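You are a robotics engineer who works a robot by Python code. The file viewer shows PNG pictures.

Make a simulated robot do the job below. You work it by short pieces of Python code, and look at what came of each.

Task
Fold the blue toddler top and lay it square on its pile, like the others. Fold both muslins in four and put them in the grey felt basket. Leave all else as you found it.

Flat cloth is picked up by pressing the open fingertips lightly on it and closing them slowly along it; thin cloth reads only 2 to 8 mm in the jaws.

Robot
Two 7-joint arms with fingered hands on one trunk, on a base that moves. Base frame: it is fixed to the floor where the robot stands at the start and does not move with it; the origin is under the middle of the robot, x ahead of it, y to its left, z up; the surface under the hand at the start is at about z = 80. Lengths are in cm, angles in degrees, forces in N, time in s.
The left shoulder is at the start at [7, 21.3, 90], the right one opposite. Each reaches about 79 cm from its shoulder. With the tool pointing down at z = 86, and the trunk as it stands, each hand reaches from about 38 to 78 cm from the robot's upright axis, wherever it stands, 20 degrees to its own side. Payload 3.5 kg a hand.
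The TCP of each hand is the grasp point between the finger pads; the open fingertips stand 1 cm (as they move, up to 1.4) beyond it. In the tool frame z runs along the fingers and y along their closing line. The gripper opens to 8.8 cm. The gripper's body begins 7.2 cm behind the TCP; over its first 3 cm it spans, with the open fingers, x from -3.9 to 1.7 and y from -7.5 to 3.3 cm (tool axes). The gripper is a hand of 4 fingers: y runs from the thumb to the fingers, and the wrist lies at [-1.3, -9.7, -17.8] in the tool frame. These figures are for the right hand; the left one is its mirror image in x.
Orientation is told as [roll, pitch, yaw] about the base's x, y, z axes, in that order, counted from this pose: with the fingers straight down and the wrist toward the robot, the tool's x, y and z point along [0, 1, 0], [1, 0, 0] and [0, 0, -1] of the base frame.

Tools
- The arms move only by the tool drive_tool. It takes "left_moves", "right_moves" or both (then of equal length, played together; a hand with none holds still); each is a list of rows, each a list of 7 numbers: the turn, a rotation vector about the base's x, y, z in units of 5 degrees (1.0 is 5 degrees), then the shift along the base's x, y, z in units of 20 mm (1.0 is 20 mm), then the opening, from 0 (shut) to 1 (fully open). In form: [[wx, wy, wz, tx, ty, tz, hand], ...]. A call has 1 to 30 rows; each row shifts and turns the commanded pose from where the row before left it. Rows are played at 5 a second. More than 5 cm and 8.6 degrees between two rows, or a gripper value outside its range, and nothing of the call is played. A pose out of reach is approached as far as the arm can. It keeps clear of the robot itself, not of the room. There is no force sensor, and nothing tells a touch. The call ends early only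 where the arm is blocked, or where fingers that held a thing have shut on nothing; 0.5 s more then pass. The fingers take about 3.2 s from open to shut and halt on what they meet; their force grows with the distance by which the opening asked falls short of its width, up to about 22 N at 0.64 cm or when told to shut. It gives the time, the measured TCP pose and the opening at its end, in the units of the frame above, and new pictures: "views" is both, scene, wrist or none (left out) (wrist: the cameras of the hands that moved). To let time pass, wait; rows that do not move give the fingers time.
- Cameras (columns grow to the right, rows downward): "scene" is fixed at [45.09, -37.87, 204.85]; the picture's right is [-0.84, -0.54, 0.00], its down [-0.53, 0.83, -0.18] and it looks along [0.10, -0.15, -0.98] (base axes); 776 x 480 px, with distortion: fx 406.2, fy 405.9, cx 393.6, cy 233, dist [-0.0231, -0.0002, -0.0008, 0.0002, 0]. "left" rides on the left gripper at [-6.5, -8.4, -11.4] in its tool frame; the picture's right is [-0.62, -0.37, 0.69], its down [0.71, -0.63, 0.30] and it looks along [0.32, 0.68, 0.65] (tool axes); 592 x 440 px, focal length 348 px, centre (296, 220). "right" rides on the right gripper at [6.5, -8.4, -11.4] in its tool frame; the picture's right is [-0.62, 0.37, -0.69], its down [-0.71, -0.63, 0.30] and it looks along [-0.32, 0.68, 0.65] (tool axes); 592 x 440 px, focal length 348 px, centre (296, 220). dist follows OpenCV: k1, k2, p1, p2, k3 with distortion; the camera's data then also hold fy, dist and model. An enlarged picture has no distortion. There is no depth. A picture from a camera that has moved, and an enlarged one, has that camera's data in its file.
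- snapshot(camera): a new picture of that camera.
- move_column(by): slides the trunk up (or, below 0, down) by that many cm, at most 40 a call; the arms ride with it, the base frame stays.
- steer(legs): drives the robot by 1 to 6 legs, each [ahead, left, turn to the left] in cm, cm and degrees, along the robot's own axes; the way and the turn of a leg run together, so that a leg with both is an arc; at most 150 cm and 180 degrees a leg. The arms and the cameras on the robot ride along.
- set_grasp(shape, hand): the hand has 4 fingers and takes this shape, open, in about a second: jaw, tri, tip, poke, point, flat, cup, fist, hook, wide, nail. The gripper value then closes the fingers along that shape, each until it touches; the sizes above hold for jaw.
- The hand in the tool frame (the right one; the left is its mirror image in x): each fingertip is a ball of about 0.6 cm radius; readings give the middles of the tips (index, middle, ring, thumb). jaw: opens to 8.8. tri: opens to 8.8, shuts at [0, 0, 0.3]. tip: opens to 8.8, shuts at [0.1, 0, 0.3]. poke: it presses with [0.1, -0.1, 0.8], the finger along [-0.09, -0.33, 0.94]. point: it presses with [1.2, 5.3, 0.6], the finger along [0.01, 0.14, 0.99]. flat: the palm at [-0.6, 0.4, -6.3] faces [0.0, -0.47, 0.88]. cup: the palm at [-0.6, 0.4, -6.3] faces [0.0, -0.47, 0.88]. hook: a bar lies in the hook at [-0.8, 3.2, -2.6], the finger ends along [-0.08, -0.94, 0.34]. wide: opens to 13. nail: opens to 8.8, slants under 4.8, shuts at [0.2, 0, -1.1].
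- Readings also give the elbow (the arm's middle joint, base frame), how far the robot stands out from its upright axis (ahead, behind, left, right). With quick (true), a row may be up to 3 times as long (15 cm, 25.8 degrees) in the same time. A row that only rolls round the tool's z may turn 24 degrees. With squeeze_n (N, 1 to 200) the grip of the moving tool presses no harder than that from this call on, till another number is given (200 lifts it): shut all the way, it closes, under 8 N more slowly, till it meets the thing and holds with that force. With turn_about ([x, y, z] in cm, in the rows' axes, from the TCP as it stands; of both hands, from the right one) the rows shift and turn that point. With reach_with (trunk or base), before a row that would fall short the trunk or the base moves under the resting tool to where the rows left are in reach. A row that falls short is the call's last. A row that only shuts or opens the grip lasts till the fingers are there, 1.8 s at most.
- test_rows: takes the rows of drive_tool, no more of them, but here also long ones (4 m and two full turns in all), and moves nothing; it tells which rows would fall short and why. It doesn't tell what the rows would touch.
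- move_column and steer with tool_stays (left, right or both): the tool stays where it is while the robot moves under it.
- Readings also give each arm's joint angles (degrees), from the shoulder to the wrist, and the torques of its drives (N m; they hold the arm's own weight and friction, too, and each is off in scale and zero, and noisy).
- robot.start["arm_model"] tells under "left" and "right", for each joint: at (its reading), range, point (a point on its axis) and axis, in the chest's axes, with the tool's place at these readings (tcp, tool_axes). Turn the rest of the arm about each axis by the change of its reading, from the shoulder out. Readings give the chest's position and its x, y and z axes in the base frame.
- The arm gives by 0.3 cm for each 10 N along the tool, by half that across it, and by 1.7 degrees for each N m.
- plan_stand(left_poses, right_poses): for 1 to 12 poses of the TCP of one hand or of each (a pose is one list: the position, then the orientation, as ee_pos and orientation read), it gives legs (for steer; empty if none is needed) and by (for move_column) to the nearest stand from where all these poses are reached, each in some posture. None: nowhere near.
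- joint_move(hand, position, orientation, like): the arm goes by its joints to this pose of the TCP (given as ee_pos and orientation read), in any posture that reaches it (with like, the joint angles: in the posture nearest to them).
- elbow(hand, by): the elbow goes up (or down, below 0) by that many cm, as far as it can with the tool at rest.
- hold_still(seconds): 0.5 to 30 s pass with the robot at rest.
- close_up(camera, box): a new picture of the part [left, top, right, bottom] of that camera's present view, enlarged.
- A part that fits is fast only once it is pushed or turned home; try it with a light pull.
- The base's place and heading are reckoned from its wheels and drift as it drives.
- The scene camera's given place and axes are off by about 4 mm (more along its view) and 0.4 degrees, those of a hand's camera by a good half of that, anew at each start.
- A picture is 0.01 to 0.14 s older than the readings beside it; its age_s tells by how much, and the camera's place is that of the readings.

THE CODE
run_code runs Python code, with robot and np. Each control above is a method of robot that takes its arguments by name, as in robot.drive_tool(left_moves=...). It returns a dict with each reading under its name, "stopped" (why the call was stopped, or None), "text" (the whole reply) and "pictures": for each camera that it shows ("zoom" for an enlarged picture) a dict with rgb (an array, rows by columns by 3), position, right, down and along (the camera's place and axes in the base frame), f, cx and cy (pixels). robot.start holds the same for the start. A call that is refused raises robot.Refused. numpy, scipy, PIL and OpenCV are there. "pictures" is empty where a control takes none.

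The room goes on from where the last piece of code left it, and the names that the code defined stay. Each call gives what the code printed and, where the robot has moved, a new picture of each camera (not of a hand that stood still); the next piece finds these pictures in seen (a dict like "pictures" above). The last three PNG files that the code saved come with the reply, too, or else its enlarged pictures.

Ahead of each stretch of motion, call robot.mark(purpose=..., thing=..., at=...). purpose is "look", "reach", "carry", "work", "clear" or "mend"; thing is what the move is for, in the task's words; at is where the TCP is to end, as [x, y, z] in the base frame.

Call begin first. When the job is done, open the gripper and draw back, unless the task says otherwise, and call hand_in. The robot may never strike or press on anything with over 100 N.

Request:
begin()

```text
The code runs in /workdir/runs/start0.
time_s: 0.0
left_ee_pos: [56.32, -0.07, 102.46]
left_orientation: [-0.2, -0.1, 0.0]
left_finger_gap: 8.75
left_shape: jaw
left_fingertips: [[-0.5, 4.9, 0.23], [0.88, 5.01, 0.29], [2.34, 5.02, -0.01], [0.01, -5.01, 0.07]]
left_joint angles: [149.7, -14.6, 40.7, 45.4, 61.5, -53.2, -25.5]
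left_joint torques: [11.83, 6.22, -0.32, -6.83, -0.06, 0.67, 0.08]
left_elbow: [23.1, 12.01, 113.2]
right_ee_pos: [40.76, -41.57, 100.62]
right_orientation: [0.3, -0.2, 0.3]
right_finger_gap: 8.75
right_shape: jaw
right_fingertips: [[0.5, 4.96, 0.18], [-0.93, 5.05, 0.3], [-2.29, 5.05, -0.04], [-0.02, -5.02, 0.12]]
right_joint angles: [162.7, -3.4, -73.8, 88.7, -77.6, -35.5, 5.9]
right_joint torques: [8.98, -3.33, -1.23, -5.0, 0.14, 0.52, 0.0]
right_elbow: [16.6, -22.3, 118.11]
trunk travel left (down, up): [-46.3, 37.7]
robot x, y, heading: [0.02, -0.1, 0.1]
stands out: [63.0, 26.0, 28.0, 48.0]
chest position: [0.23, -0.13, 90.0]
chest axes: [[1.0, 0.0, -0.0026], [0.0, 1.0, 0.0014], [0.0026, -0.0014, 1.0]]
at 0 s; pictures: scene, right, left
```

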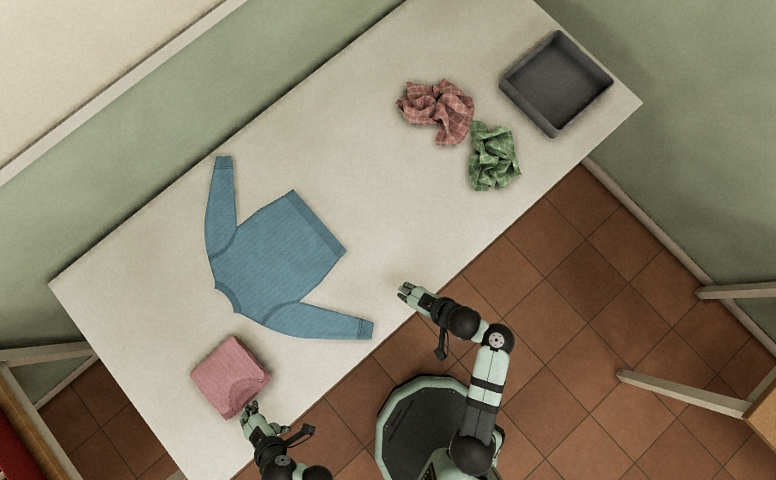

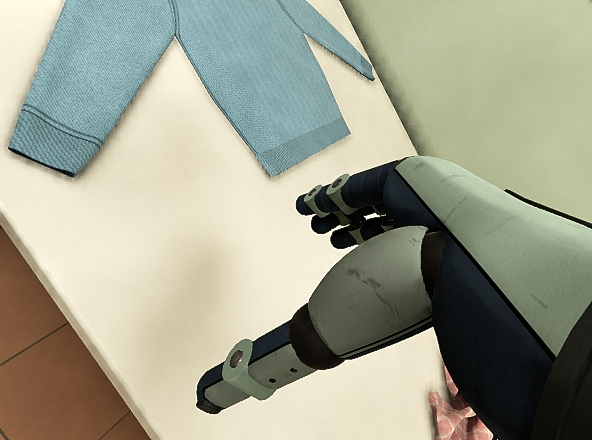

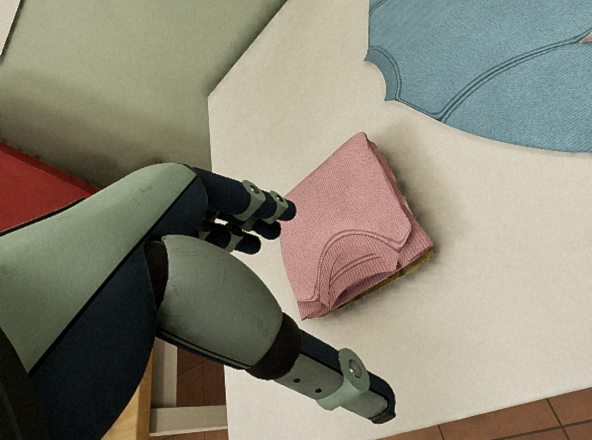

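```python
import numpy as np, cv2
from PIL import Image
print(robot.start.keys())
for k,v in robot.start['pictures'].items():
    print(k,{a:(b if a!='rgb' else b.shape) for a,b in v.items()})
print(robot.start['arm_model'])
def save(img,name):
    Image.fromarray(np.asarray(img).astype(np.uint8)).save(name)
z1=robot.close_up(camera='scene',box=[170,310,300,440])
print(z1['text'])
z2=robot.close_up(camera='scene',box=[180,140,400,360])
z3=robot.close_up(camera='scene',box=[380,10,640,210])
print({a:(b if a!='rgb' else b.shape) for a,b in z3['pictures']['zoom'].items()})
```

```text
dict_keys(['stopped', 'text', 'time_s', 'left_ee_pos', 'left_orientation', 'left_finger_gap', 'left_shape', 'left_fingertips', 'left_joint angles', 'left_joint torques', 'left_elbow', 'right_ee_pos', 'right_orientation', 'right_finger_gap', 'right_shape', 'right_fingertips', 'right_joint angles', 'right_joint torques', 'right_elbow', 'trunk travel left (down, up)', 'robot x, y, heading', 'stands out', 'chest position', 'chest axes', 'pictures', 'arm_model'])
scene {'position': array([ 45.09, -37.87, 204.85]), 'right': array([-0.842 , -0.5395,  0.    ]), 'down': array([-0.5303,  0.8277, -0.1836]), 'along': array([ 0.099 , -0.1546, -0.983 ]), 'f': 406.2, 'cx': 393.6, 'cy': 233.0, 'fy': 405.9, 'dist': array([-0.0231, -0.0002, -0.0008,  0.0002,  0.    ]), 'model': 'radial', 'age_s': 0.116, 'rgb': (480, 776, 3)}
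right {'position': array([ 32.33, -35.23, 111.96]), 'right': array([ 0.3691, -0.6234,  0.6893]), 'down': array([-0.6254, -0.7152, -0.3119]), 'along': array([ 0.6874, -0.316 , -0.6539]), 'f': 348.0, 'cx': 296.0, 'cy': 220.0, 'age_s': 0.026, 'rgb': (440, 592, 3)}
left {'position': array([ 47.95,  -6.62, 113.8 ]), 'right': array([-0.3679, -0.621 , -0.6921]), 'down': array([-0.6294,  0.7143, -0.3062]), 'along': array([ 0.6845,  0.3229, -0.6536]), 'f': 348.0, 'cx': 296.0, 'cy': 220.0, 'age_s': 0.033, 'rgb': (440, 592, 3)}
{'left': {'at': [149.71, -14.6, 40.68, 45.44, 61.46, -53.19, -25.54], 'range': [[-66.0, 170.0], [-23.0, 147.0], [-147.0, 147.0], [2.0, 144.0], [-84.0, 84.0], [-115.0, 115.0], [-172.0, 172.0]], 'point': [[6.77, 14.66, 0.01], [6.77, 21.41, 0.0], [11.07, 19.19, 7.42], [22.76, 12.18, 23.2], [39.21, -0.93, 30.76], [45.99, 1.57, 30.47], [49.33, 1.54, 26.1]], 'axis': [[0.0, -1.0, 0.0014], [-0.8648, 0.0007, 0.5021], [-0.4859, 0.251, -0.8372], [0.6597, 0.7336, -0.1629], [-0.0561, 0.2643, 0.9628], [0.3432, -0.9005, 0.2672], [-0.6067, 0.0047, 0.7949]], 'slides': [False, False, False, False, False, False, False], 'tcp': [55.79, 0.2, 12.75], 'tool_axes': [[-0.0005, 1.0, -0.0062], [1.0, 0.0005, 0.0061], [0.0061, -0.0062, -1.0]]}, 'right': {'at': [162.71, -3.37, -73.83, 88.7, -77.61, -35.55, 5.86], 'range': [[-66.0, 170.0], [-23.0, 147.0], [-147.0, 147.0], [2.0, 144.0], [-84.0, 84.0], [-115.0, 115.0], [-172.0, 172.0]], 'point': [[6.77, -14.42, 0.05], [6.77, -21.17, 0.06], [9.37, -20.63, 8.51], [16.27, -22.17, 28.13], [23.51, -43.14, 30.77], [30.41, -42.67, 28.65], [33.76, -42.63, 24.29]], 'axis': [[0.0, -1.0, 0.0014], [0.9556, -0.0004, -0.2948], [0.2943, 0.0601, 0.9538], [0.9129, 0.2776, -0.2991], [-0.2878, -0.0818, -0.9542], [0.0868, -0.9945, 0.059], [0.6087, 0.006, -0.7934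]], 'slides': [False, False, False, False, False, False, False], 'tcp': [40.24, -41.29, 10.96], 'tool_axes': [[-0.0059, 1.0, 0.0031], [0.9999, 0.0058, 0.0086], [0.0086, 0.0031, -1.0]]}}
3.61 times; it has an f, cx and cy of its own
{'position': array([ 45.09, -37.87, 204.85]), 'right': array([-0.842 , -0.5395,  0.    ]), 'down': array([-0.5303,  0.8277, -0.1836]), 'along': array([ 0.099 , -0.1546, -0.983 ]), 'f': 961.0, 'cx': 108.3, 'cy': 535.2, 'age_s': 0.116, 'rgb': (481, 776, 3)}
at 0 s; pictures: 002_zoom.png, 003_zoom.png, 004_zoom.png
```

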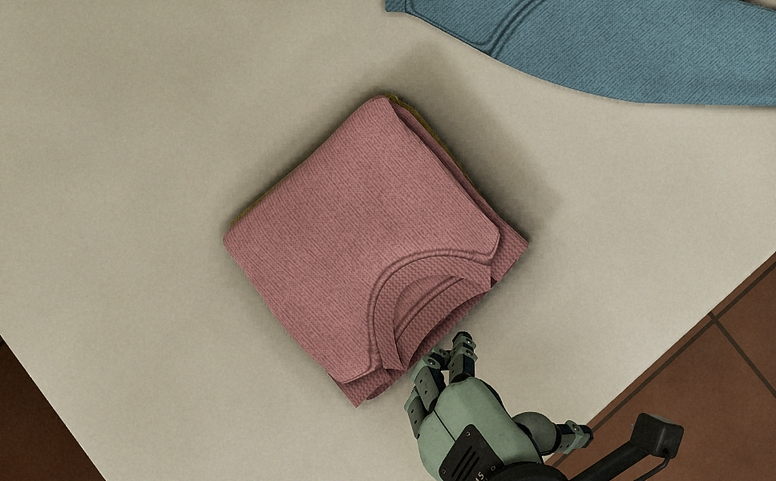

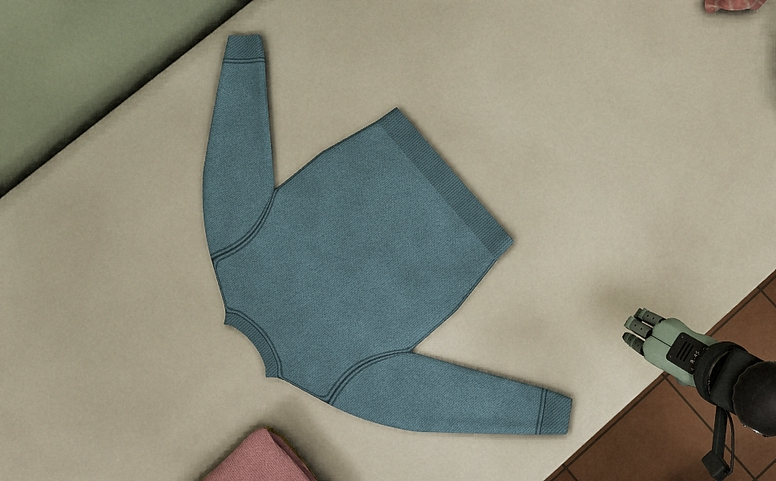

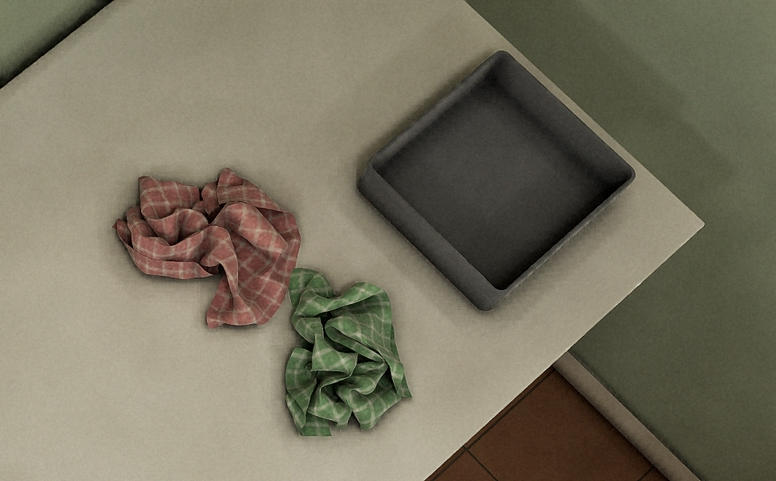

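```python
def ray(p,uv):
    uv=np.asarray(uv,float)
    if 'dist' in p and p.get('dist') is not None:
        K=np.array([[p['f'],0,p['cx']],[0,p.get('fy',p['f']),p['cy']],[0,0,1]])
        xy=cv2.undistortPoints(uv.reshape(1,1,2),K,np.array(p['dist'],float)).ravel()
    else:
        xy=np.array([(uv[0]-p['cx'])/p['f'],(uv[1]-p['cy'])/p.get('fy',p['f'])])
    d=np.array(p['along'])+xy[0]*np.array(p['right'])+xy[1]*np.array(p['down'])
    return np.array(p['position'],float),d/np.linalg.norm(d)
def onz(p,uv,z=80):
    o,d=ray(p,uv); return o+d*(z-o[2])/d[2]
def proj(p,P):
    P=np.asarray(P,float)-np.array(p['position'])
    zc=P@np.array(p['along']); x=P@np.array(p['right'])/zc; y=P@np.array(p['down'])/zc
    if 'dist' in p and p.get('dist') is not None:
        k1,k2,p1,p2,k3=p['dist']; r2=x*x+y*y
        rad=1+k1*r2+k2*r2*r2+k3*r2**3
        x,y=x*rad+2*p1*x*y+p2*(r2+2*x*x), y*rad+p1*(r2+2*y*y)+2*p2*x*y
    u=x*p['f']+p['cx']; v=y*p.get('fy',p['f'])+p['cy']
    u=np.where(zc>0,u,-1e4)
    return np.stack([u,v],-1)
def tri(*obs):
    A=np.zeros((3,3));b=np.zeros(3);rs=[]
    for p,uv in obs:
        o,d=ray(p,uv);M=np.eye(3)-np.outer(d,d);A+=M;b+=M@o;rs.append((M,o))
    X=np.linalg.solve(A,b)
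    return X.round(2),[round(float(np.linalg.norm(M@(X-o))),2) for M,o in rs]
def ortho(p,xr,yr,z=80,s=10,grid=10,name=None,pts=None,gain=1.0):
    # up = +x, left = +y
    xs=np.arange(xr[1],xr[0],-1/s); ys=np.arange(yr[1],yr[0],-1/s)
    X,Y=np.meshgrid(xs,ys,indexing='ij')
    uv=proj(p,np.stack([X,Y,np.full_like(X,z)],-1)).astype(np.float32)
    im=cv2.remap(np.ascontiguousarray(p['rgb']),uv[...,0],uv[...,1],cv2.INTER_CUBIC)
    im=np.clip(im.astype(float)*gain,0,255).astype(np.uint8)
    if grid:
        ov=im.copy()
        for x in range(int(np.ceil(xr[0]/grid))*grid,int(xr[1])+1,grid):
            r=int(round((xr[1]-x)*s)); cv2.line(ov,(0,r),(im.shape[1],r),(255,255,0),1)
        for y in range(int(np.ceil(yr[0]/grid))*grid,int(yr[1])+1,grid):
            c=int(round((yr[1]-y)*s)); cv2.line(ov,(c,0),(c,im.shape[0]),(255,255,0),1)
        im=cv2.addWeighted(im,0.72,ov,0.28,0)
        for x in range(int(np.ceil(xr[0]/grid))*grid,int(xr[1])+1,grid):
            r=int(round((xr[1]-x)*s)); cv2.putText(im,str(x),(2,r-2),cv2.FONT_HERSHEY_SIMPLEX,0.42,(255,255,255),1,cv2.LINE_AA)
        for y in range(int(np.ceil(yr[0]/grid))*grid,int(yr[1])+1,grid):
            c=int(round((yr[1]-y)*s)); cv2.putText(im,str(y),(c+2,12),cv2.FONT_HERSHEY_SIMPLEX,0.42,(255,255,255),1,cv2.LINE_AA)
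    if pts is not None:
        for q in pts:
            cv2.circle(im,(int(round((yr[1]-q[1])*s)),int(round((xr[1]-q[0])*s))),3,(255,0,0),-1)
    if name: save(im,name)
    return im
S0=robot.start['pictures']
Z1=z1['pictures']['zoom'];Z2=z2['pictures']['zoom'];Z3=z3['pictures']['zoom']
print('hem near',tri((Z2,(514,241)),(S0['right'],(272,177))))
print('hem far',tri((Z2,(397,107)),(S0['right'],(351,133))))
print('cuff a',tri((Z2,(573,399)),(S0['right'],(75,178))))
print('cuff b',tri((Z2,(567,434)),(S0['right'],(8,149))))
print('armpit',tri((Z2,(412,351)),(S0['right'],(176,37)),(S0['left'],(582,42))))
print('collar',tri((Z2,(267,377)),(S0['left'],(386,100))))
print('collar2',tri((Z2,(224,323)),(S0['left'],(364,60))))
print('pile far',tri((Z1,(383,96)),(S0['left'],(362,132))))
print('pile r',tri((Z1,(528,243)),(S0['left'],(433,249))))
print('pile n',tri((Z1,(358,407)),(S0['left'],(303,320))))
ortho(S0['scene'],(20,125),(-155,35),s=7,name='o.png')
```

```text
hem near (array([ 66.74, -44.42,  80.99]), [0.58, 0.58])
hem far (array([ 92.22, -51.55,  80.89]), [0.65, 0.65])
cuff a (array([ 47.48, -30.84,  81.89]), [0.36, 0.36])
cuff b (array([ 45.57, -26.61,  82.08]), [0.31, 0.31])
armpit (array([ 69.92, -23.96,  80.91]), [0.57, 0.45, 0.29])
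collar (array([ 85.05, -10.58,  80.29]), [0.1, 0.1])
collar2 (array([ 94.63, -13.28,  80.2 ]), [0.1, 0.1])
pile far (array([80.14, -5.8 , 84.25]), [0.22, 0.22])
pile r (array([64.28, -2.19, 81.66]), [0.25, 0.25])
pile n (array([67.85, 13.99, 83.52]), [0.05, 0.05])
at 0 s; pictures: o.png
```

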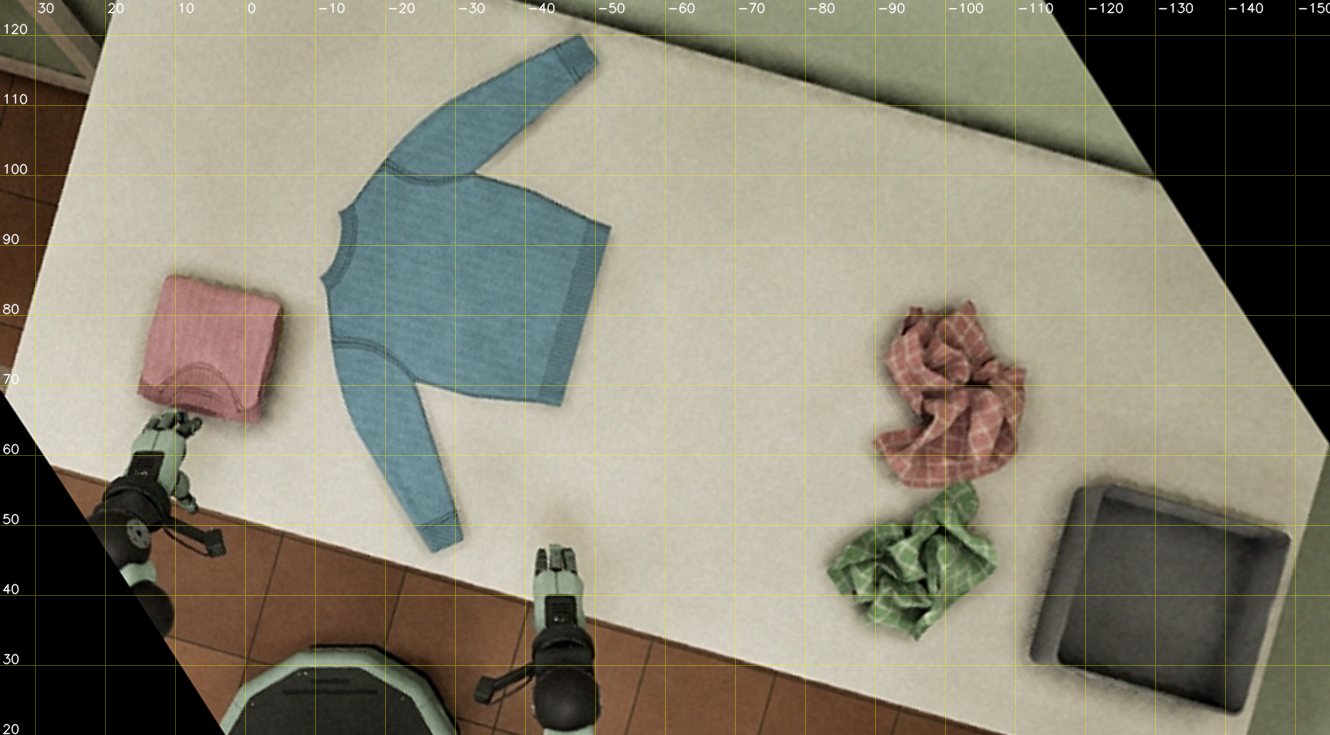

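```python
a=robot.close_up(camera='left',box=[260,120,460,330])
b=robot.close_up(camera='scene',box=[185,328,280,425])
c=robot.close_up(camera='left',box=[330,0,592,180])
A1=a['pictures']['zoom'];B1=b['pictures']['zoom'];C1=c['pictures']['zoom']
```

```text
at 0 s; pictures: 005_zoom.png, 006_zoom.png, 007_zoom.png
```

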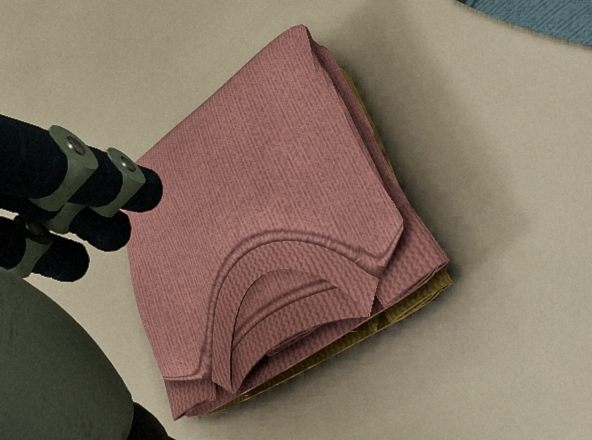

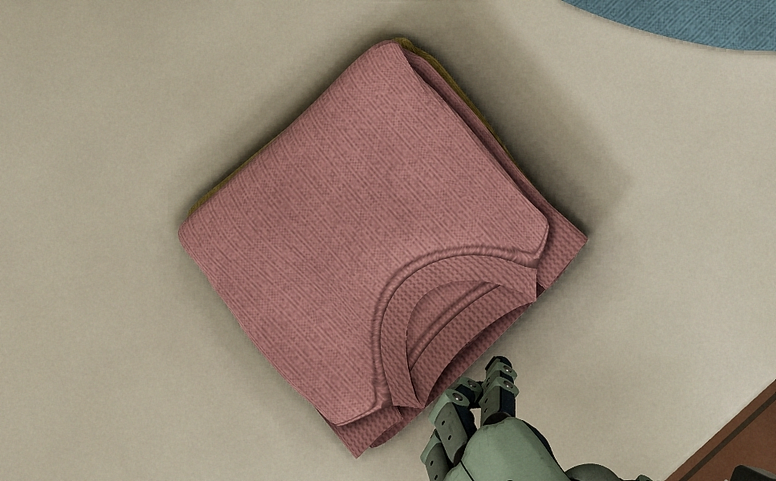

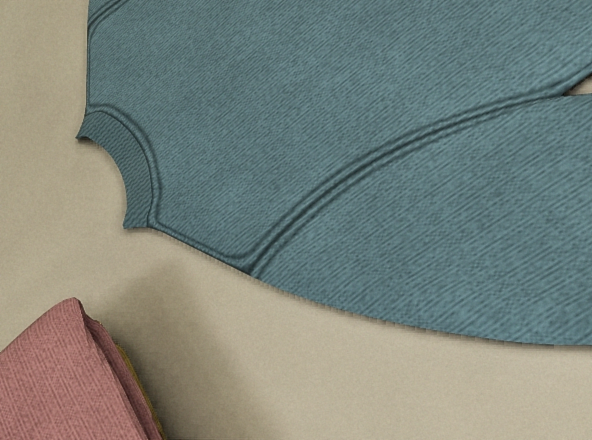

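```python
sc=S0['scene']
e1=onz(sc,(232,479));e2=onz(sc,(642,102)); e3=onz(sc,(49,285)); e4=onz(sc,(405,1))
print(e1,e2,e3,e4)
d=e1-e2; print('near edge ang',np.degrees(np.arctan2(d[1],d[0]))-90)
d=e3-e4; print('far edge ang',np.degrees(np.arctan2(d[1],d[0]))-90)
TH=np.radians(-15.6)
U=np.array([np.cos(TH),np.sin(TH),0]);V=np.array([-np.sin(TH),np.cos(TH),0]);ZZ=np.array([0,0,1.])
RT=np.stack([U,V,ZZ],1)
def T2B(p): return RT@np.asarray(p,float)
def B2T(p): return RT.T@np.asarray(p,float)
def tcam(p):
    q=dict(p)
    for k in ('position','right','down','along'): q[k]=B2T(p[k])
    return q
print([B2T(e).round(1) for e in (e1,e2,e3,e4)])
ortho(tcam(sc),(35,140),(-140,55),s=7,name='o.png')
zz=robot.close_up(camera='scene',box=[170,140,400,430])['pictures']['zoom']
ortho(tcam(zz),(45,135),(-32,42),z=80.5,s=12,grid=5,name='o2.png',gain=1.2)
```

```text
[57.92137582 27.29931079 80.        ] [  11.47730312 -140.33119236   80.        ] [138.96759179  14.22914003  80.        ] [  99.20332186 -129.77770775   80.        ]
near edge ang -15.486040277790465
far edge ang -15.436299996296455
[array([48.4, 41.9, 80. ]), array([  48.8, -132.1,   80. ]), array([130. ,  51.1,  80. ]), array([130.4, -98.3,  80. ])]
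at 0 s; pictures: o.png, o2.png
```

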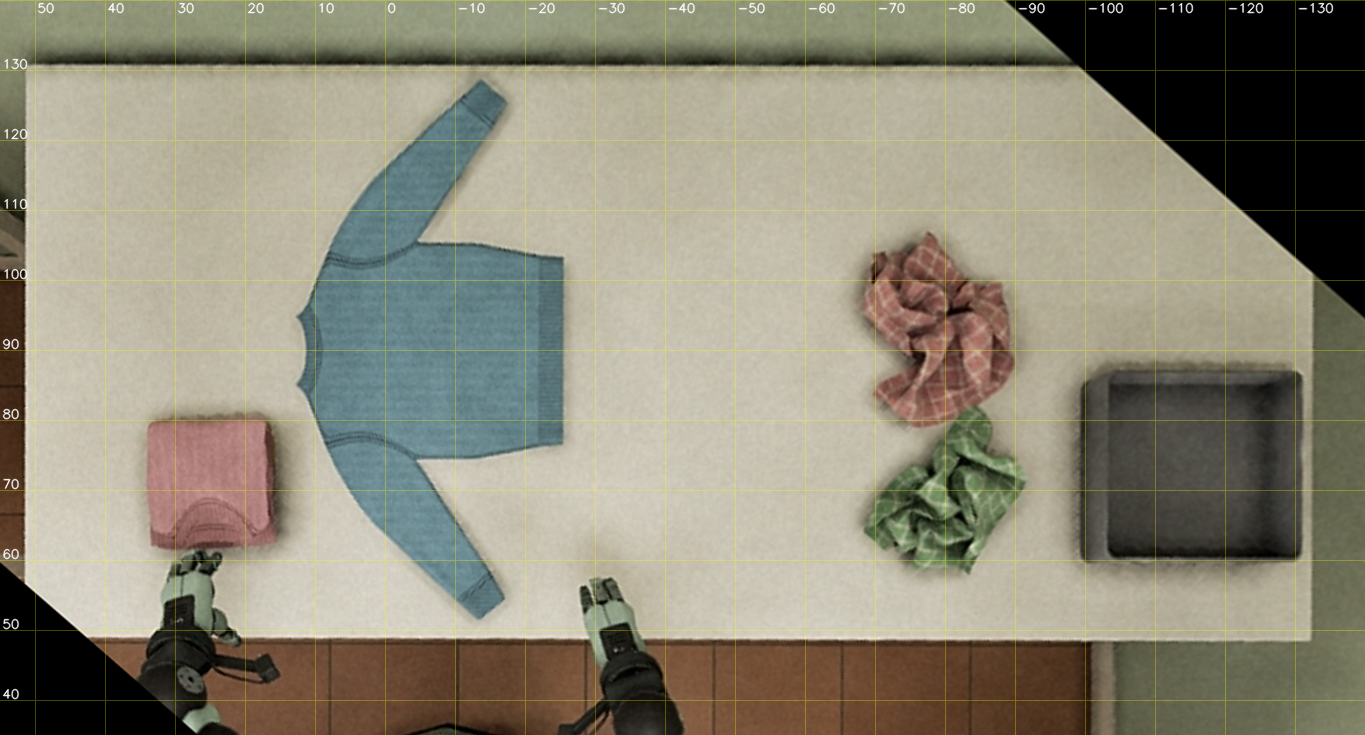

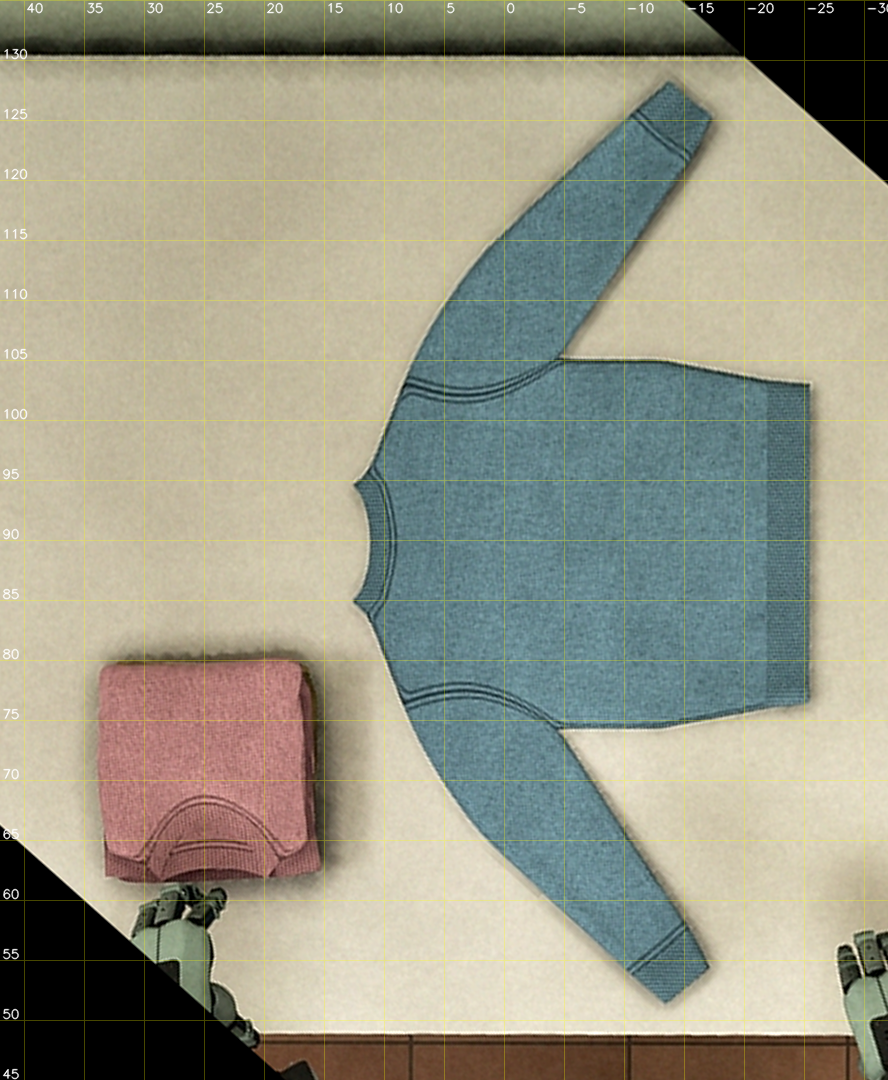

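```python
from scipy.spatial.transform import Rotation as Rot
from scipy.optimize import least_squares
AM=robot.start['arm_model']
R0=np.array([[0,1,0],[1,0,0],[0,0,-1.]]).T
def ori2R(o): return Rot.from_euler('xyz',o,degrees=True).as_matrix()@R0
def R2ori(R): return Rot.from_matrix(R@R0.T).as_euler('xyz',degrees=True)
def rodr(a,t):
    K=np.array([[0,-a[2],a[1]],[a[2],0,-a[0]],[-a[1],a[0],0]]);return np.eye(3)+np.sin(t)*K+(1-np.cos(t))*K@K
MOD={h:dict(at=np.array(m['at']),rng=np.array(m['range']),P=np.array(m['point']),A=np.array(m['axis'])/np.linalg.norm(m['axis'],axis=1)[:,None],tcp=np.array(m['tcp']),R=np.array(m['tool_axes']).T) for h,m in AM.items()}
def fk(h,q,full=False):
    m=MOD[h];R=np.eye(3);t=np.zeros(3);Ps=[];As=[]
    for i in range(7):
        Ps.append(R@m['P'][i]+t);As.append(R@m['A'][i])
        Ri=rodr(m['A'][i],np.radians(q[i]-m['at'][i]))
        t=t+R@(m['P'][i]-Ri@m['P'][i]);R=R@Ri
    p=R@m['tcp']+t;Rt=R@m['R']
    return (p,Rt,np.array(Ps),np.array(As)) if full else (p,Rt)
def ik(h,p,R,q0,it=60,marg=3):
    m=MOD[h];q=np.array(q0,float);lo=m['rng'][:,0]+marg;hi=m['rng'][:,1]-marg
    q=np.clip(q,lo,hi)
    for k in range(it):
        pp,RR,Ps,As=fk(h,q,True)
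        e=np.r_[p-pp,20*Rot.from_matrix(R@RR.T).as_rotvec()]
        if np.linalg.norm(e)<0.05: break
        J=np.vstack([np.cross(As,pp-Ps).T,20*As.T])
        n=np.linalg.norm(e); es=e*min(1,8/n)
        act=np.ones(7,bool)
        for _ in range(3):
            Ja=J*act
            dq=np.degrees(Ja.T@np.linalg.solve(Ja@Ja.T+1.0*np.eye(6),es))
            bad=((q<=lo+1e-6)&(dq<0))|((q>=hi-1e-6)&(dq>0))
            if not (bad&act).any(): break
            act&=~bad
        q=np.clip(q+dq,lo,hi)
    pp,RR,Ps,As=fk(h,q,True)
    return q,np.linalg.norm(np.r_[p-pp,20*Rot.from_matrix(R@RR.T).as_rotvec()]),Ps
Q0={h:np.array(robot.start[h+'_joint angles']) for h in ('left','right')}
for cz in (90,100,110):
  print('chest z',cz)
  for yaw in (-45,0,45,90):
    s=''
    for y in (15,0,-15,-30,-45):
        ok=[]
        for x in range(22,86,2):
            q,e,Ps=ik('right',np.array([x,y,81.-cz]),ori2R([0,0,yaw]),Q0['right'],it=40)
            if e<0.3 and Ps[3][2]+cz>88: ok.append(x)
        s+=f' y{y}:{(ok[0],ok[-1]) if ok else None}'
    print('  yaw',yaw,s)
```

```text
chest z 90
  yaw -45  y15:None y0:(22, 52) y-15:(34, 72) y-30:(44, 72) y-45:(30, 70)
  yaw 0  y15:(36, 48) y0:(28, 70) y-15:(48, 74) y-30:(38, 74) y-45:(22, 68)
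  yaw 45  y15:(22, 60) y0:(44, 70) y-15:(38, 70) y-30:(30, 68) y-45:(22, 62)
  yaw 90  y15:(22, 56) y0:(34, 62) y-15:(30, 64) y-30:(22, 60) y-45:(22, 54)
chest z 100
  yaw -45  y15:None y0:(30, 66) y-15:(36, 72) y-30:(40, 74) y-45:(32, 70)
  yaw 0  y15:(46, 52) y0:(32, 70) y-15:(42, 74) y-30:(40, 74) y-45:(22, 70)
  yaw 45  y15:(24, 62) y0:(34, 70) y-15:(38, 72) y-30:(32, 68) y-45:(22, 62)
  yaw 90  y15:(22, 58) y0:(28, 62) y-15:(30, 64) y-30:(22, 62) y-45:(22, 54)
chest z 110
  yaw -45  y15:None y0:(42, 66) y-15:(34, 70) y-30:(38, 72) y-45:(28, 70)
  yaw 0  y15:(46, 58) y0:(32, 70) y-15:(38, 74) y-30:(36, 74) y-45:(22, 68)
  yaw 45  y15:(26, 60) y0:(32, 68) y-15:(36, 70) y-30:(28, 68) y-45:(22, 62)
  yaw 90  y15:(22, 56) y0:(26, 62) y-15:(28, 62) y-30:(22, 60) y-45:(22, 52)
at 0 s; pictures: none, as the robot has not moved
```

```python
a=robot.close_up(camera='scene',box=[340,300,560,480])
b=robot.close_up(camera='scene',box=[0,250,240,480])
c=robot.close_up(camera='scene',box=[520,60,776,440])
```

```text
at 0 s; pictures: 009_zoom.png, 010_zoom.png, 011_zoom.png
```

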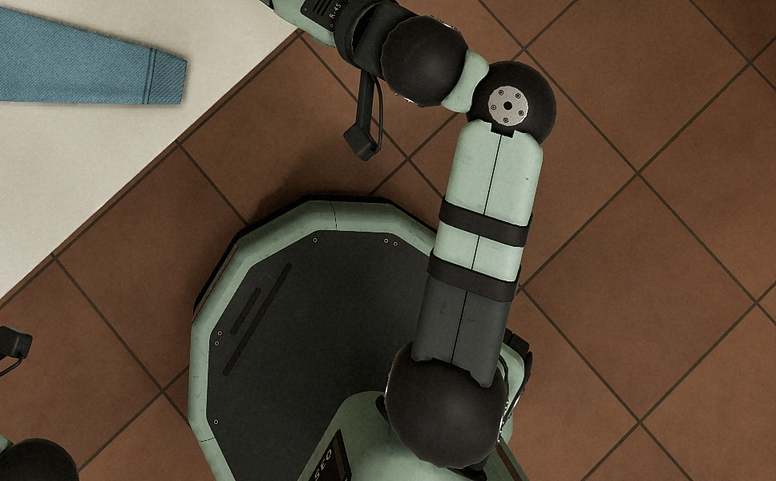

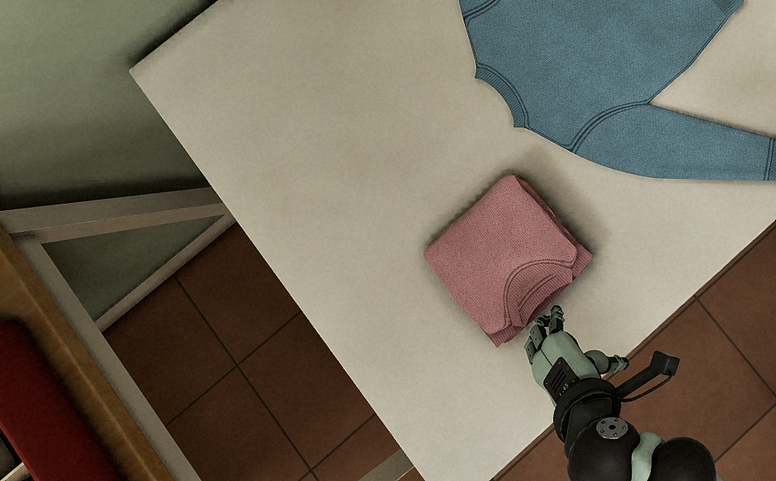

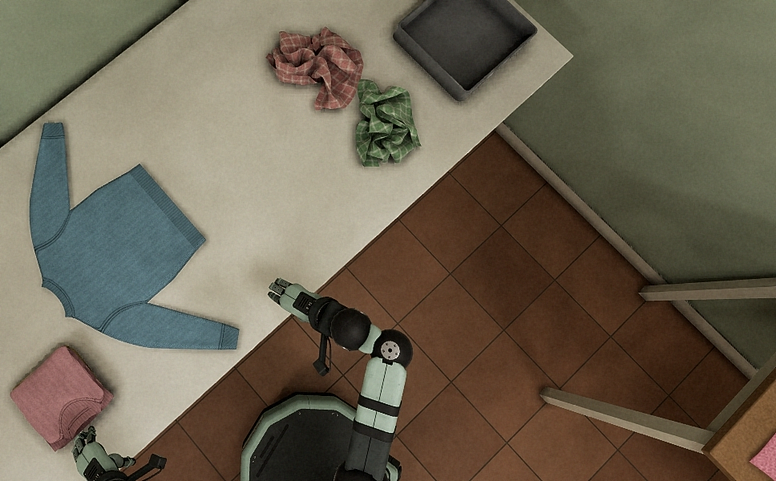

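```python
tsc=tcam(sc)
print('legs floor',onz(tsc,(618,374),0).round(1),onz(tsc,(698,292),0).round(1))
print('leg top',[onz(tsc,(745,410),z).round(1) for z in (65,70,75,80)], tri((tsc,(745,410)),(dict(position=np.r_[onz(tsc,(618,374),0)[:2],300],along=np.array([0,0,-1.]),right=np.array([1.,0,0]),down=np.array([0,-1.,0]),f=1,cx=0,cy=0),(0,0))))
print('base outline',[onz(sc,uv,22).round(1) for uv in ((378,420),(390,393),(420,376),(452,378))])
print('trunk front',[onz(sc,(428,465),z).round(1) for z in (80,90,100,110)])
DEG=-15.6
def PT(u,v,z,yaw=0,pitch=0,roll=0):
    R=Rot.from_euler('z',DEG+yaw,degrees=True)*Rot.from_euler('y',pitch,degrees=True)*Rot.from_euler('x',roll,degrees=True)
    return [float(x) for x in np.r_[T2B([u,v,z]),R.as_euler('xyz',degrees=True)].round(2)]
for yl in (44,0,-46):
  for yr in (30,60):
    r=robot.plan_stand(left_poses=[PT(54.5,-14,81,yl),PT(70,-14,105,yl),PT(97,-15,101,min(yl,0),-20),PT(87,-20,83,min(yl,0)),PT(82,5,81,0),PT(56,-7,81,0)],right_poses=[PT(78,-23.5,81,yr),PT(85,-23.5,83,yr),PT(56,-35,81,0)])
    print(yl,yr,r['text'])
```

```text
legs floor [-42.7 -84.7   0. ] [ -43.2 -144.5    0. ]
leg top [array([-48.9, -88.7,  65. ]), array([-45.2, -86.4,  70. ]), array([-41.6, -84.1,  75. ]), array([-37.9, -81.8,  80. ])] (array([-42.67, -84.75,  73.53]), [0.04, 0.04])
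base outline [array([25.5,  4.9, 22. ]), array([27.2, -7. , 22. ]), array([ 20.1, -19.9,  22. ]), array([  8. , -26.6,  22. ])]
trunk front [array([13.1, -6.1, 80. ]), array([15.7, -8.7, 90. ]), array([ 18.2, -11.2, 100. ]), array([ 20.8, -13.8, 110. ])]
44 30 legs: [[15.0, -45.0, 0.0]]
by: 30.0
44 60 legs: [[15.0, -45.0, 0.0]]
by: 30.0
0 30 legs: [[22.5, -30.0, 0.0], [0.0, 0.0, -15.0]]
by: 30.0
0 60 legs: [[22.5, -37.5, 0.0]]
by: 30.0
-46 30 legs: [[22.5, -30.0, 0.0], [0.0, 0.0, -15.0]]
by: 30.0
-46 60 legs: [[30.0, -15.0, 0.0], [0.0, 0.0, -15.0]]
by: 30.0
at 0 s; pictures: scene
```

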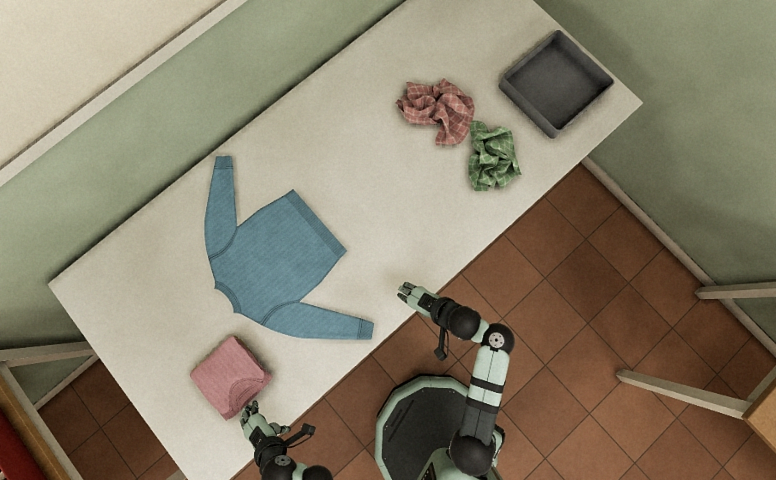

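```python
rng_=np.random.default_rng(0)
def ik_multi(h,p,R,seeds,cz):
    best=None
    for s in seeds:
        q,e,Ps=ik(h,p,R,s,it=50)
        if e<0.3 and Ps[3][2]+cz>92:
            return q
    return None
seedsR=[Q0['right'],np.array([100,20,-50,90,-40,-20,0.]),np.array([60,40,-30,90,0,0,0.]),np.array([90,60,0,100,0,30,0.])]
for cz in (112,120,127):
  print('chest z',cz)
  for yaw in (-45,0,45,90):
    s=''
    for y in (15,0,-15,-30,-45):
        ok=[];prev=[]
        for x in range(80,18,-2):
            q=ik_multi('right',np.array([x,y,81.-cz]),ori2R([0,0,yaw]),prev+seedsR[:2],cz)
            if q is not None: ok.append(x);prev=[q]
        s+=f' y{y}:{(ok[-1],ok[0],len(ok)) if ok else None}'
    print('  yaw',yaw,s)
```

```text
chest z 112
  yaw -45  y15:None y0:(44, 64, 11) y-15:(32, 70, 20) y-30:(36, 72, 19) y-45:(26, 68, 22)
  yaw 0  y15:(44, 58, 8) y0:(32, 68, 19) y-15:(38, 74, 19) y-30:(36, 72, 19) y-45:(20, 68, 25)
  yaw 45  y15:(24, 60, 19) y0:(30, 68, 20) y-15:(34, 70, 19) y-30:(26, 68, 22) y-45:(20, 60, 21)
  yaw 90  y15:(20, 56, 19) y0:(24, 62, 20) y-15:(26, 62, 19) y-30:(20, 60, 21) y-45:(20, 52, 17)
chest z 120
  yaw -45  y15:None y0:(44, 62, 10) y-15:(30, 68, 20) y-30:(28, 70, 22) y-45:(20, 66, 24)
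  yaw 0  y15:(22, 56, 18) y0:(32, 66, 18) y-15:(28, 70, 22) y-30:(24, 70, 24) y-45:(20, 66, 24)
  yaw 45  y15:(22, 58, 19) y0:(20, 66, 24) y-15:(26, 68, 22) y-30:(20, 64, 23) y-45:(20, 58, 20)
  yaw 90  y15:(20, 52, 17) y0:(20, 58, 20) y-15:(20, 60, 21) y-30:(20, 58, 20) y-45:(20, 48, 15)
chest z 127
  yaw -45  y15:(28, 30, 2) y0:(34, 58, 13) y-15:(28, 64, 19) y-30:(20, 66, 24) y-45:(20, 62, 22)
  yaw 0  y15:(20, 52, 17) y0:(20, 62, 19) y-15:(20, 68, 25) y-30:(20, 66, 24) y-45:(20, 62, 22)
  yaw 45  y15:(20, 54, 18) y0:(20, 62, 22) y-15:(20, 64, 23) y-30:(20, 62, 22) y-45:(20, 54, 18)
  yaw 90  y15:(20, 50, 16) y0:(20, 56, 19) y-15:(20, 56, 19) y-30:(20, 54, 18) y-45:(20, 44, 13)
at 0 s; pictures: none, as the robot has not moved
```

```python
ST={}
def upd(r):
    for k,v in r.items():
        if k not in('pictures','text'): ST[k]=v
    return r
upd(robot.start)
RTr=Rot.from_euler('z',DEG,degrees=True)
def curT(h):
    p=B2T(ST[h+'_ee_pos']); R=RTr.inv()*Rot.from_euler('xyz',ST[h+'_orientation'],degrees=True)
    e=R.as_euler('xyz',degrees=True)
    return np.r_[p,e[2],e[1],e[0]]
def baseT():
    x,y,hd=ST['robot x, y, heading']; p=B2T([x,y,0]); return np.array([p[0],p[1],hd-DEG])
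def show(r=None):
    if r is not None and r.get('stopped'): print('STOPPED:',r['stopped'])
    print('t',ST['time_s'],'base',baseT().round(1),'chest z',ST['chest position'][2])
    for h in('left','right'):
        print(' ',h,curT(h).round(2),'gap',ST[h+'_finger_gap'],'q',ST[h+'_joint angles'],'tau',ST[h+'_joint torques'],'elb',B2T(ST[h+'_elbow']).round(0))
        print('     tips',ST[h+'_fingertips'])
def leg_to(u,v,hd):
    b=baseT(); D=np.array([u-b[0],v-b[1]]); th=np.radians(hd-b[2]); a=-(np.radians(b[2])+th/2)
    d=np.array([[np.cos(a),-np.sin(a)],[np.sin(a),np.cos(a)]])@D/np.sinc(th/2/np.pi)
    return [float(round(d[0],1)),float(round(d[1],1)),float(round(np.degrees(th),1))]
def mark(purpose,thing,at): robot.mark(purpose=purpose,thing=thing,at=[float(x) for x in T2B(at[:3]).round(1)])
mark('reach','blue toddler top',[55,-13.3,81])
r=upd(robot.move_column(by=28,tool_stays='both'));show(r)
print(r['text'][:300])
lg=leg_to(27,-31,0);print(lg)
r=upd(robot.steer(legs=[lg]));show(r)
print(r['text'][:300])
```

```text
t 4.6 base [ 0.  -0.1 15.7] chest z 117.79
  left [ 54.25  15.09 102.34  15.7    0.    -0.2 ] gap 8.75 q [128.4, 0.1, 52.7, 90.3, 52.6, -1.0, 0.4] tau [14.59, 3.46, 3.28, -5.39, 0.29, 0.61, 0.08] elb [ 25.  27. 135.]
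     tips [[-0.5, 4.9, 0.23], [0.88, 5.01, 0.29], [2.34, 5.02, -0.01], [0.01, -5.01, 0.07]]
  right [ 50.41 -29.09 100.48  15.7   -0.2    0.4 ] gap 8.78 q [134.9, 2.7, -66.4, 123.3, -66.0, 6.2, -32.9] tau [13.43, -3.1, -2.78, -2.66, -0.58, 0.33, 0.07] elb [ 34. -17. 138.]
     tips [[0.5, 4.96, 0.18], [-0.93, 5.05, 0.3], [-2.29, 5.05, -0.04], [-0.02, -5.02, 0.12]]
time_s: 4.6
left_ee_pos: [56.31, -0.06, 102.34]
left_orientation: [-0.2, 0.0, 0.1]
left_finger_gap: 8.75
left_shape: jaw
left_fingertips: [[-0.5, 4.9, 0.23], [0.88, 5.01, 0.29], [2.34, 5.02, -0.01], [0.01, -5.01, 0.07]]
left_joint angles: [128.4, 0.1, 52.7, 90.3, 52.6, -1.0, 0.4]
left_joint torques:
[22.6, -34.4, -15.7]
t 7.7 base [ 27.  -30.2   0.2] chest z 117.77
  left [ 8.3180e+01 -3.0300e+01  1.0244e+02  3.0000e-01  0.0000e+00 -1.0000e-01] gap 8.75 q [128.5, 0.2, 52.8, 90.3, 52.7, -1.1, 0.4] tau [14.49, 3.99, 3.34, -5.24, 0.18, 0.79, 0.14] elb [ 58. -11. 135.]
     tips [[-0.5, 4.9, 0.23], [0.88, 5.01, 0.29], [2.34, 5.02, -0.01], [0.01, -5.01, 0.07]]
  right [ 6.7680e+01 -7.1840e+01  1.0062e+02  1.0000e-01 -2.0000e-01  4.0000e-01] gap 8.78 q [135.0, 2.6, -66.5, 123.3, -66.0, 6.0, -32.8] tau [13.3, -3.03, -2.83, -2.64, -0.55, 0.49, -0.04] elb [ 55. -56. 138.]
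     tips [[0.5, 4.96, 0.18], [-0.93, 5.05, 0.3], [-2.29, 5.05, -0.04], [-0.02, -5.02, 0.12]]
time_s: 7.7
left_ee_pos: [71.97, -51.55, 102.44]
left_orientation: [-0.1, 0.0, -15.3]
left_finger_gap: 8.75
left_shape: jaw
left_fingertips: [[-0.5, 4.9, 0.23], [0.88, 5.01, 0.29], [2.34, 5.02, -0.01], [0.01, -5.01, 0.07]]
left_joint angles: [128.5, 0.2, 52.8, 90.3, 52.7, -1.1, 0.4]
left_joint torqu
at 8 s; pictures: scene, right, left
```

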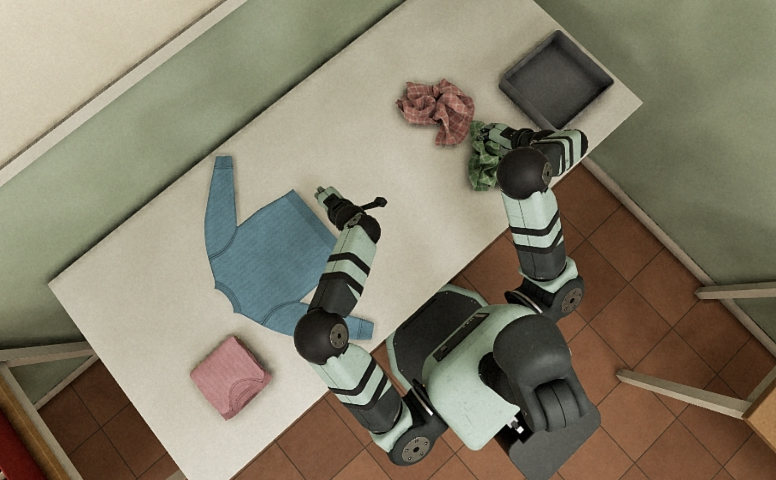

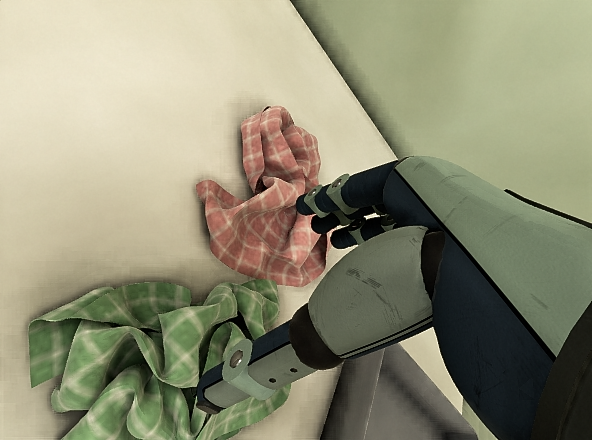

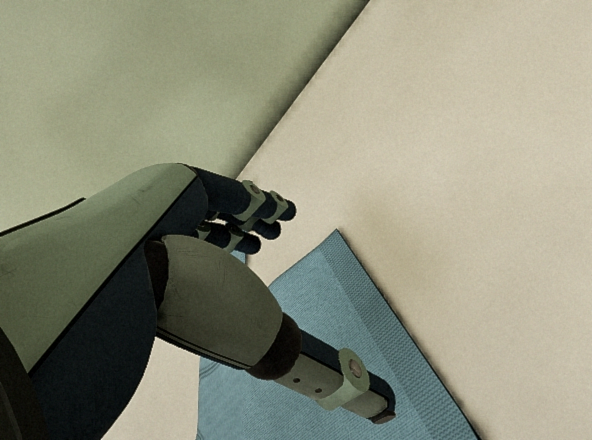

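```python
np.set_printoptions(suppress=True,linewidth=200)
from scipy.interpolate import PchipInterpolator
P1={k:tcam(v) for k,v in seen.items()}
MUS_R=[tcam(robot.close_up(camera='right',box=b)['pictures']['zoom']) for b in ([150,90,400,300],[10,250,310,440])]
def poseR(w): return Rot.from_euler('xyz',[w[5],w[4],w[3]],degrees=True)
CMD={h:np.r_[curT(h),1.0] for h in('left','right')}
def W(u,v,z,yaw=0,g=None,pitch=0,roll=0): return np.array([u,v,z,yaw,pitch,roll,np.nan if g is None else g/8.8])
def sample(h,wps,start=None):
    # wps: list of (nrows, pose); smooth (pchip) in time
    pts=[(CMD[h] if start is None else start).copy()];ts=[0]
    for n,w in wps:
        w=np.array(w,float); w=np.where(np.isnan(w),pts[-1],w); pts.append(w); ts.append(ts[-1]+n)
    pts=np.array(pts);ts=np.array(ts,float)
    tt=np.r_[-1,ts,ts[-1]+1];pp=np.vstack([pts[0],pts,pts[-1]])
    return PchipInterpolator(tt,pp)(np.arange(0,ts[-1]+1))
def torows(S):
    rows=[]
    for a,b in zip(S[:-1],S[1:]):
        dr=(RTr*poseR(b)*(RTr*poseR(a)).inv()).as_rotvec(degrees=True)/5
        dp=T2B(b[:3]-a[:3])/2
        rows.append([float(x) for x in np.r_[dr,dp,np.clip(b[6],0,1)]])
    return rows
def mk(L,R):
    S={}
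    if L is not None: S['left']=sample('left',L) if isinstance(L,list) else L
    if R is not None: S['right']=sample('right',R) if isinstance(R,list) else R
    n=max(len(s) for s in S.values())
    for h in S:
        if len(S[h])<n: S[h]=np.vstack([S[h],np.repeat(S[h][-1:],n-len(S[h]),0)])
    return S
def test(L=None,R=None):
    S=mk(L,R); rows={h+'_moves':torows(s) for h,s in S.items()}
    for k,v in rows.items():
        a=np.array(v); print(k,len(v),'max step cm %.1f deg %.1f'%(np.linalg.norm(a[:,3:6],axis=1).max()*2,np.linalg.norm(a[:,:3],axis=1).max()*5))
    n=len(next(iter(S.values())))
    if n-1>30:
        idx=np.unique(np.round(np.linspace(0,n-1,31)).astype(int)); rows={h+'_moves':torows(s[idx]) for h,s in S.items()}
        print('rows ->',idx[1:].tolist())
    r=robot.test_rows(**rows); print(r['text']); return r
def go(L=None,R=None,views=None,verbose=True,**kw):
    S=mk(L,R); rows={h:torows(s) for h,s in S.items()}
    for h,v in rows.items():
        a=np.array(v)
        if not kw.get('quick'):
            assert np.linalg.norm(a[:,3:6],axis=1).max()*2<=5 and np.linalg.norm(a[:,:3],axis=1).max()*5<=8.6,(h,np.linalg.norm(a[:,3:6],axis=1).max()*2,np.linalg.norm(a[:,:3],axis=1).max()*5)
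    n=len(next(iter(rows.values())))
    for i in range(0,n,30):
        args={h+'_moves':v[i:i+30] for h,v in rows.items()}
        if views and i+30>=n: args['views']=views
        r=upd(robot.drive_tool(**args,**kw))
        for h in S: CMD[h]=S[h][min(i+30,n)].copy()
        if r['stopped']:
            print('STOPPED',r['text'][:600])
            for h in S: CMD[h][:6]=curT(h)
            break
    if verbose:
        show(r)
        for h in S: print('  err',h,(curT(h)-CMD[h][:6]).round(2))
    return r
def snap(cam): return tcam(robot.snapshot(camera=cam)['pictures'][cam])
def zoom(cam,box): return tcam(robot.close_up(camera=cam,box=[int(b) for b in box])['pictures']['zoom'])
print(onz(P1['left'],(337,229),80.3), onz(tcam(Z2),(397,107),80.3))
Lw=[(12,W(58,-14,90,-40,4.5)),(5,W(55,-13.3,81,-46)),(5,W(59,-13.3,93,-40)),(8,W(81,-13.3,105,-30)),(8,W(101.5,-13.3,96,-25)),(4,W(97,-15,92,-25)),(6,W(87.5,-17.5,83,-25))]
Rw=[(12,W(76,-30,90,45,4)),(5,W(78,-23.5,81,45)),(13,W(78,-23.5,81,45)),(6,W(85,-23.5,83,45)),(6,W(78,-42,92,45))]
test(Lw,Rw);
```

```text
[102.91384135 -24.6209807   80.3       ] [102.93932999 -25.50877106  80.3       ]
left_moves 48 max step cm 3.8 deg 4.7
right_moves 48 max step cm 5.2 deg 5.6
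rows -> [2, 3, 5, 6, 8, 10, 11, 13, 14, 16, 18, 19, 21, 22, 24, 26, 27, 29, 30, 32, 34, 35, 37, 38, 40, 42, 43, 45, 46, 48]
left hand would fall short: row 6, 7, 8, 9, 10, 11, 12, 13, 14, 15 (row 6: joint 4 at its end (1 is at the shoulder); short by 4.9 cm and 6.0 degrees; another posture of the arm reaches the last pose; with reach_with the robot looks for a place from which the rows are in reach)
left fingertips at the last pose, as now bent (base frame): [[82.9, -43.8, 82.9], [83.9, -42.8, 82.8], [84.8, -41.8, 83.1], [75.7, -37.0, 83.0]]
right fingertips at the last pose, as now bent (base frame): [[67.8, -58.5, 91.9], [68.6, -59.6, 91.8], [69.3, -60.9, 92.1], [59.4, -63.8, 92.0]]
at 8 s; pictures: scene, 022_zoom.png, 023_zoom.png
```

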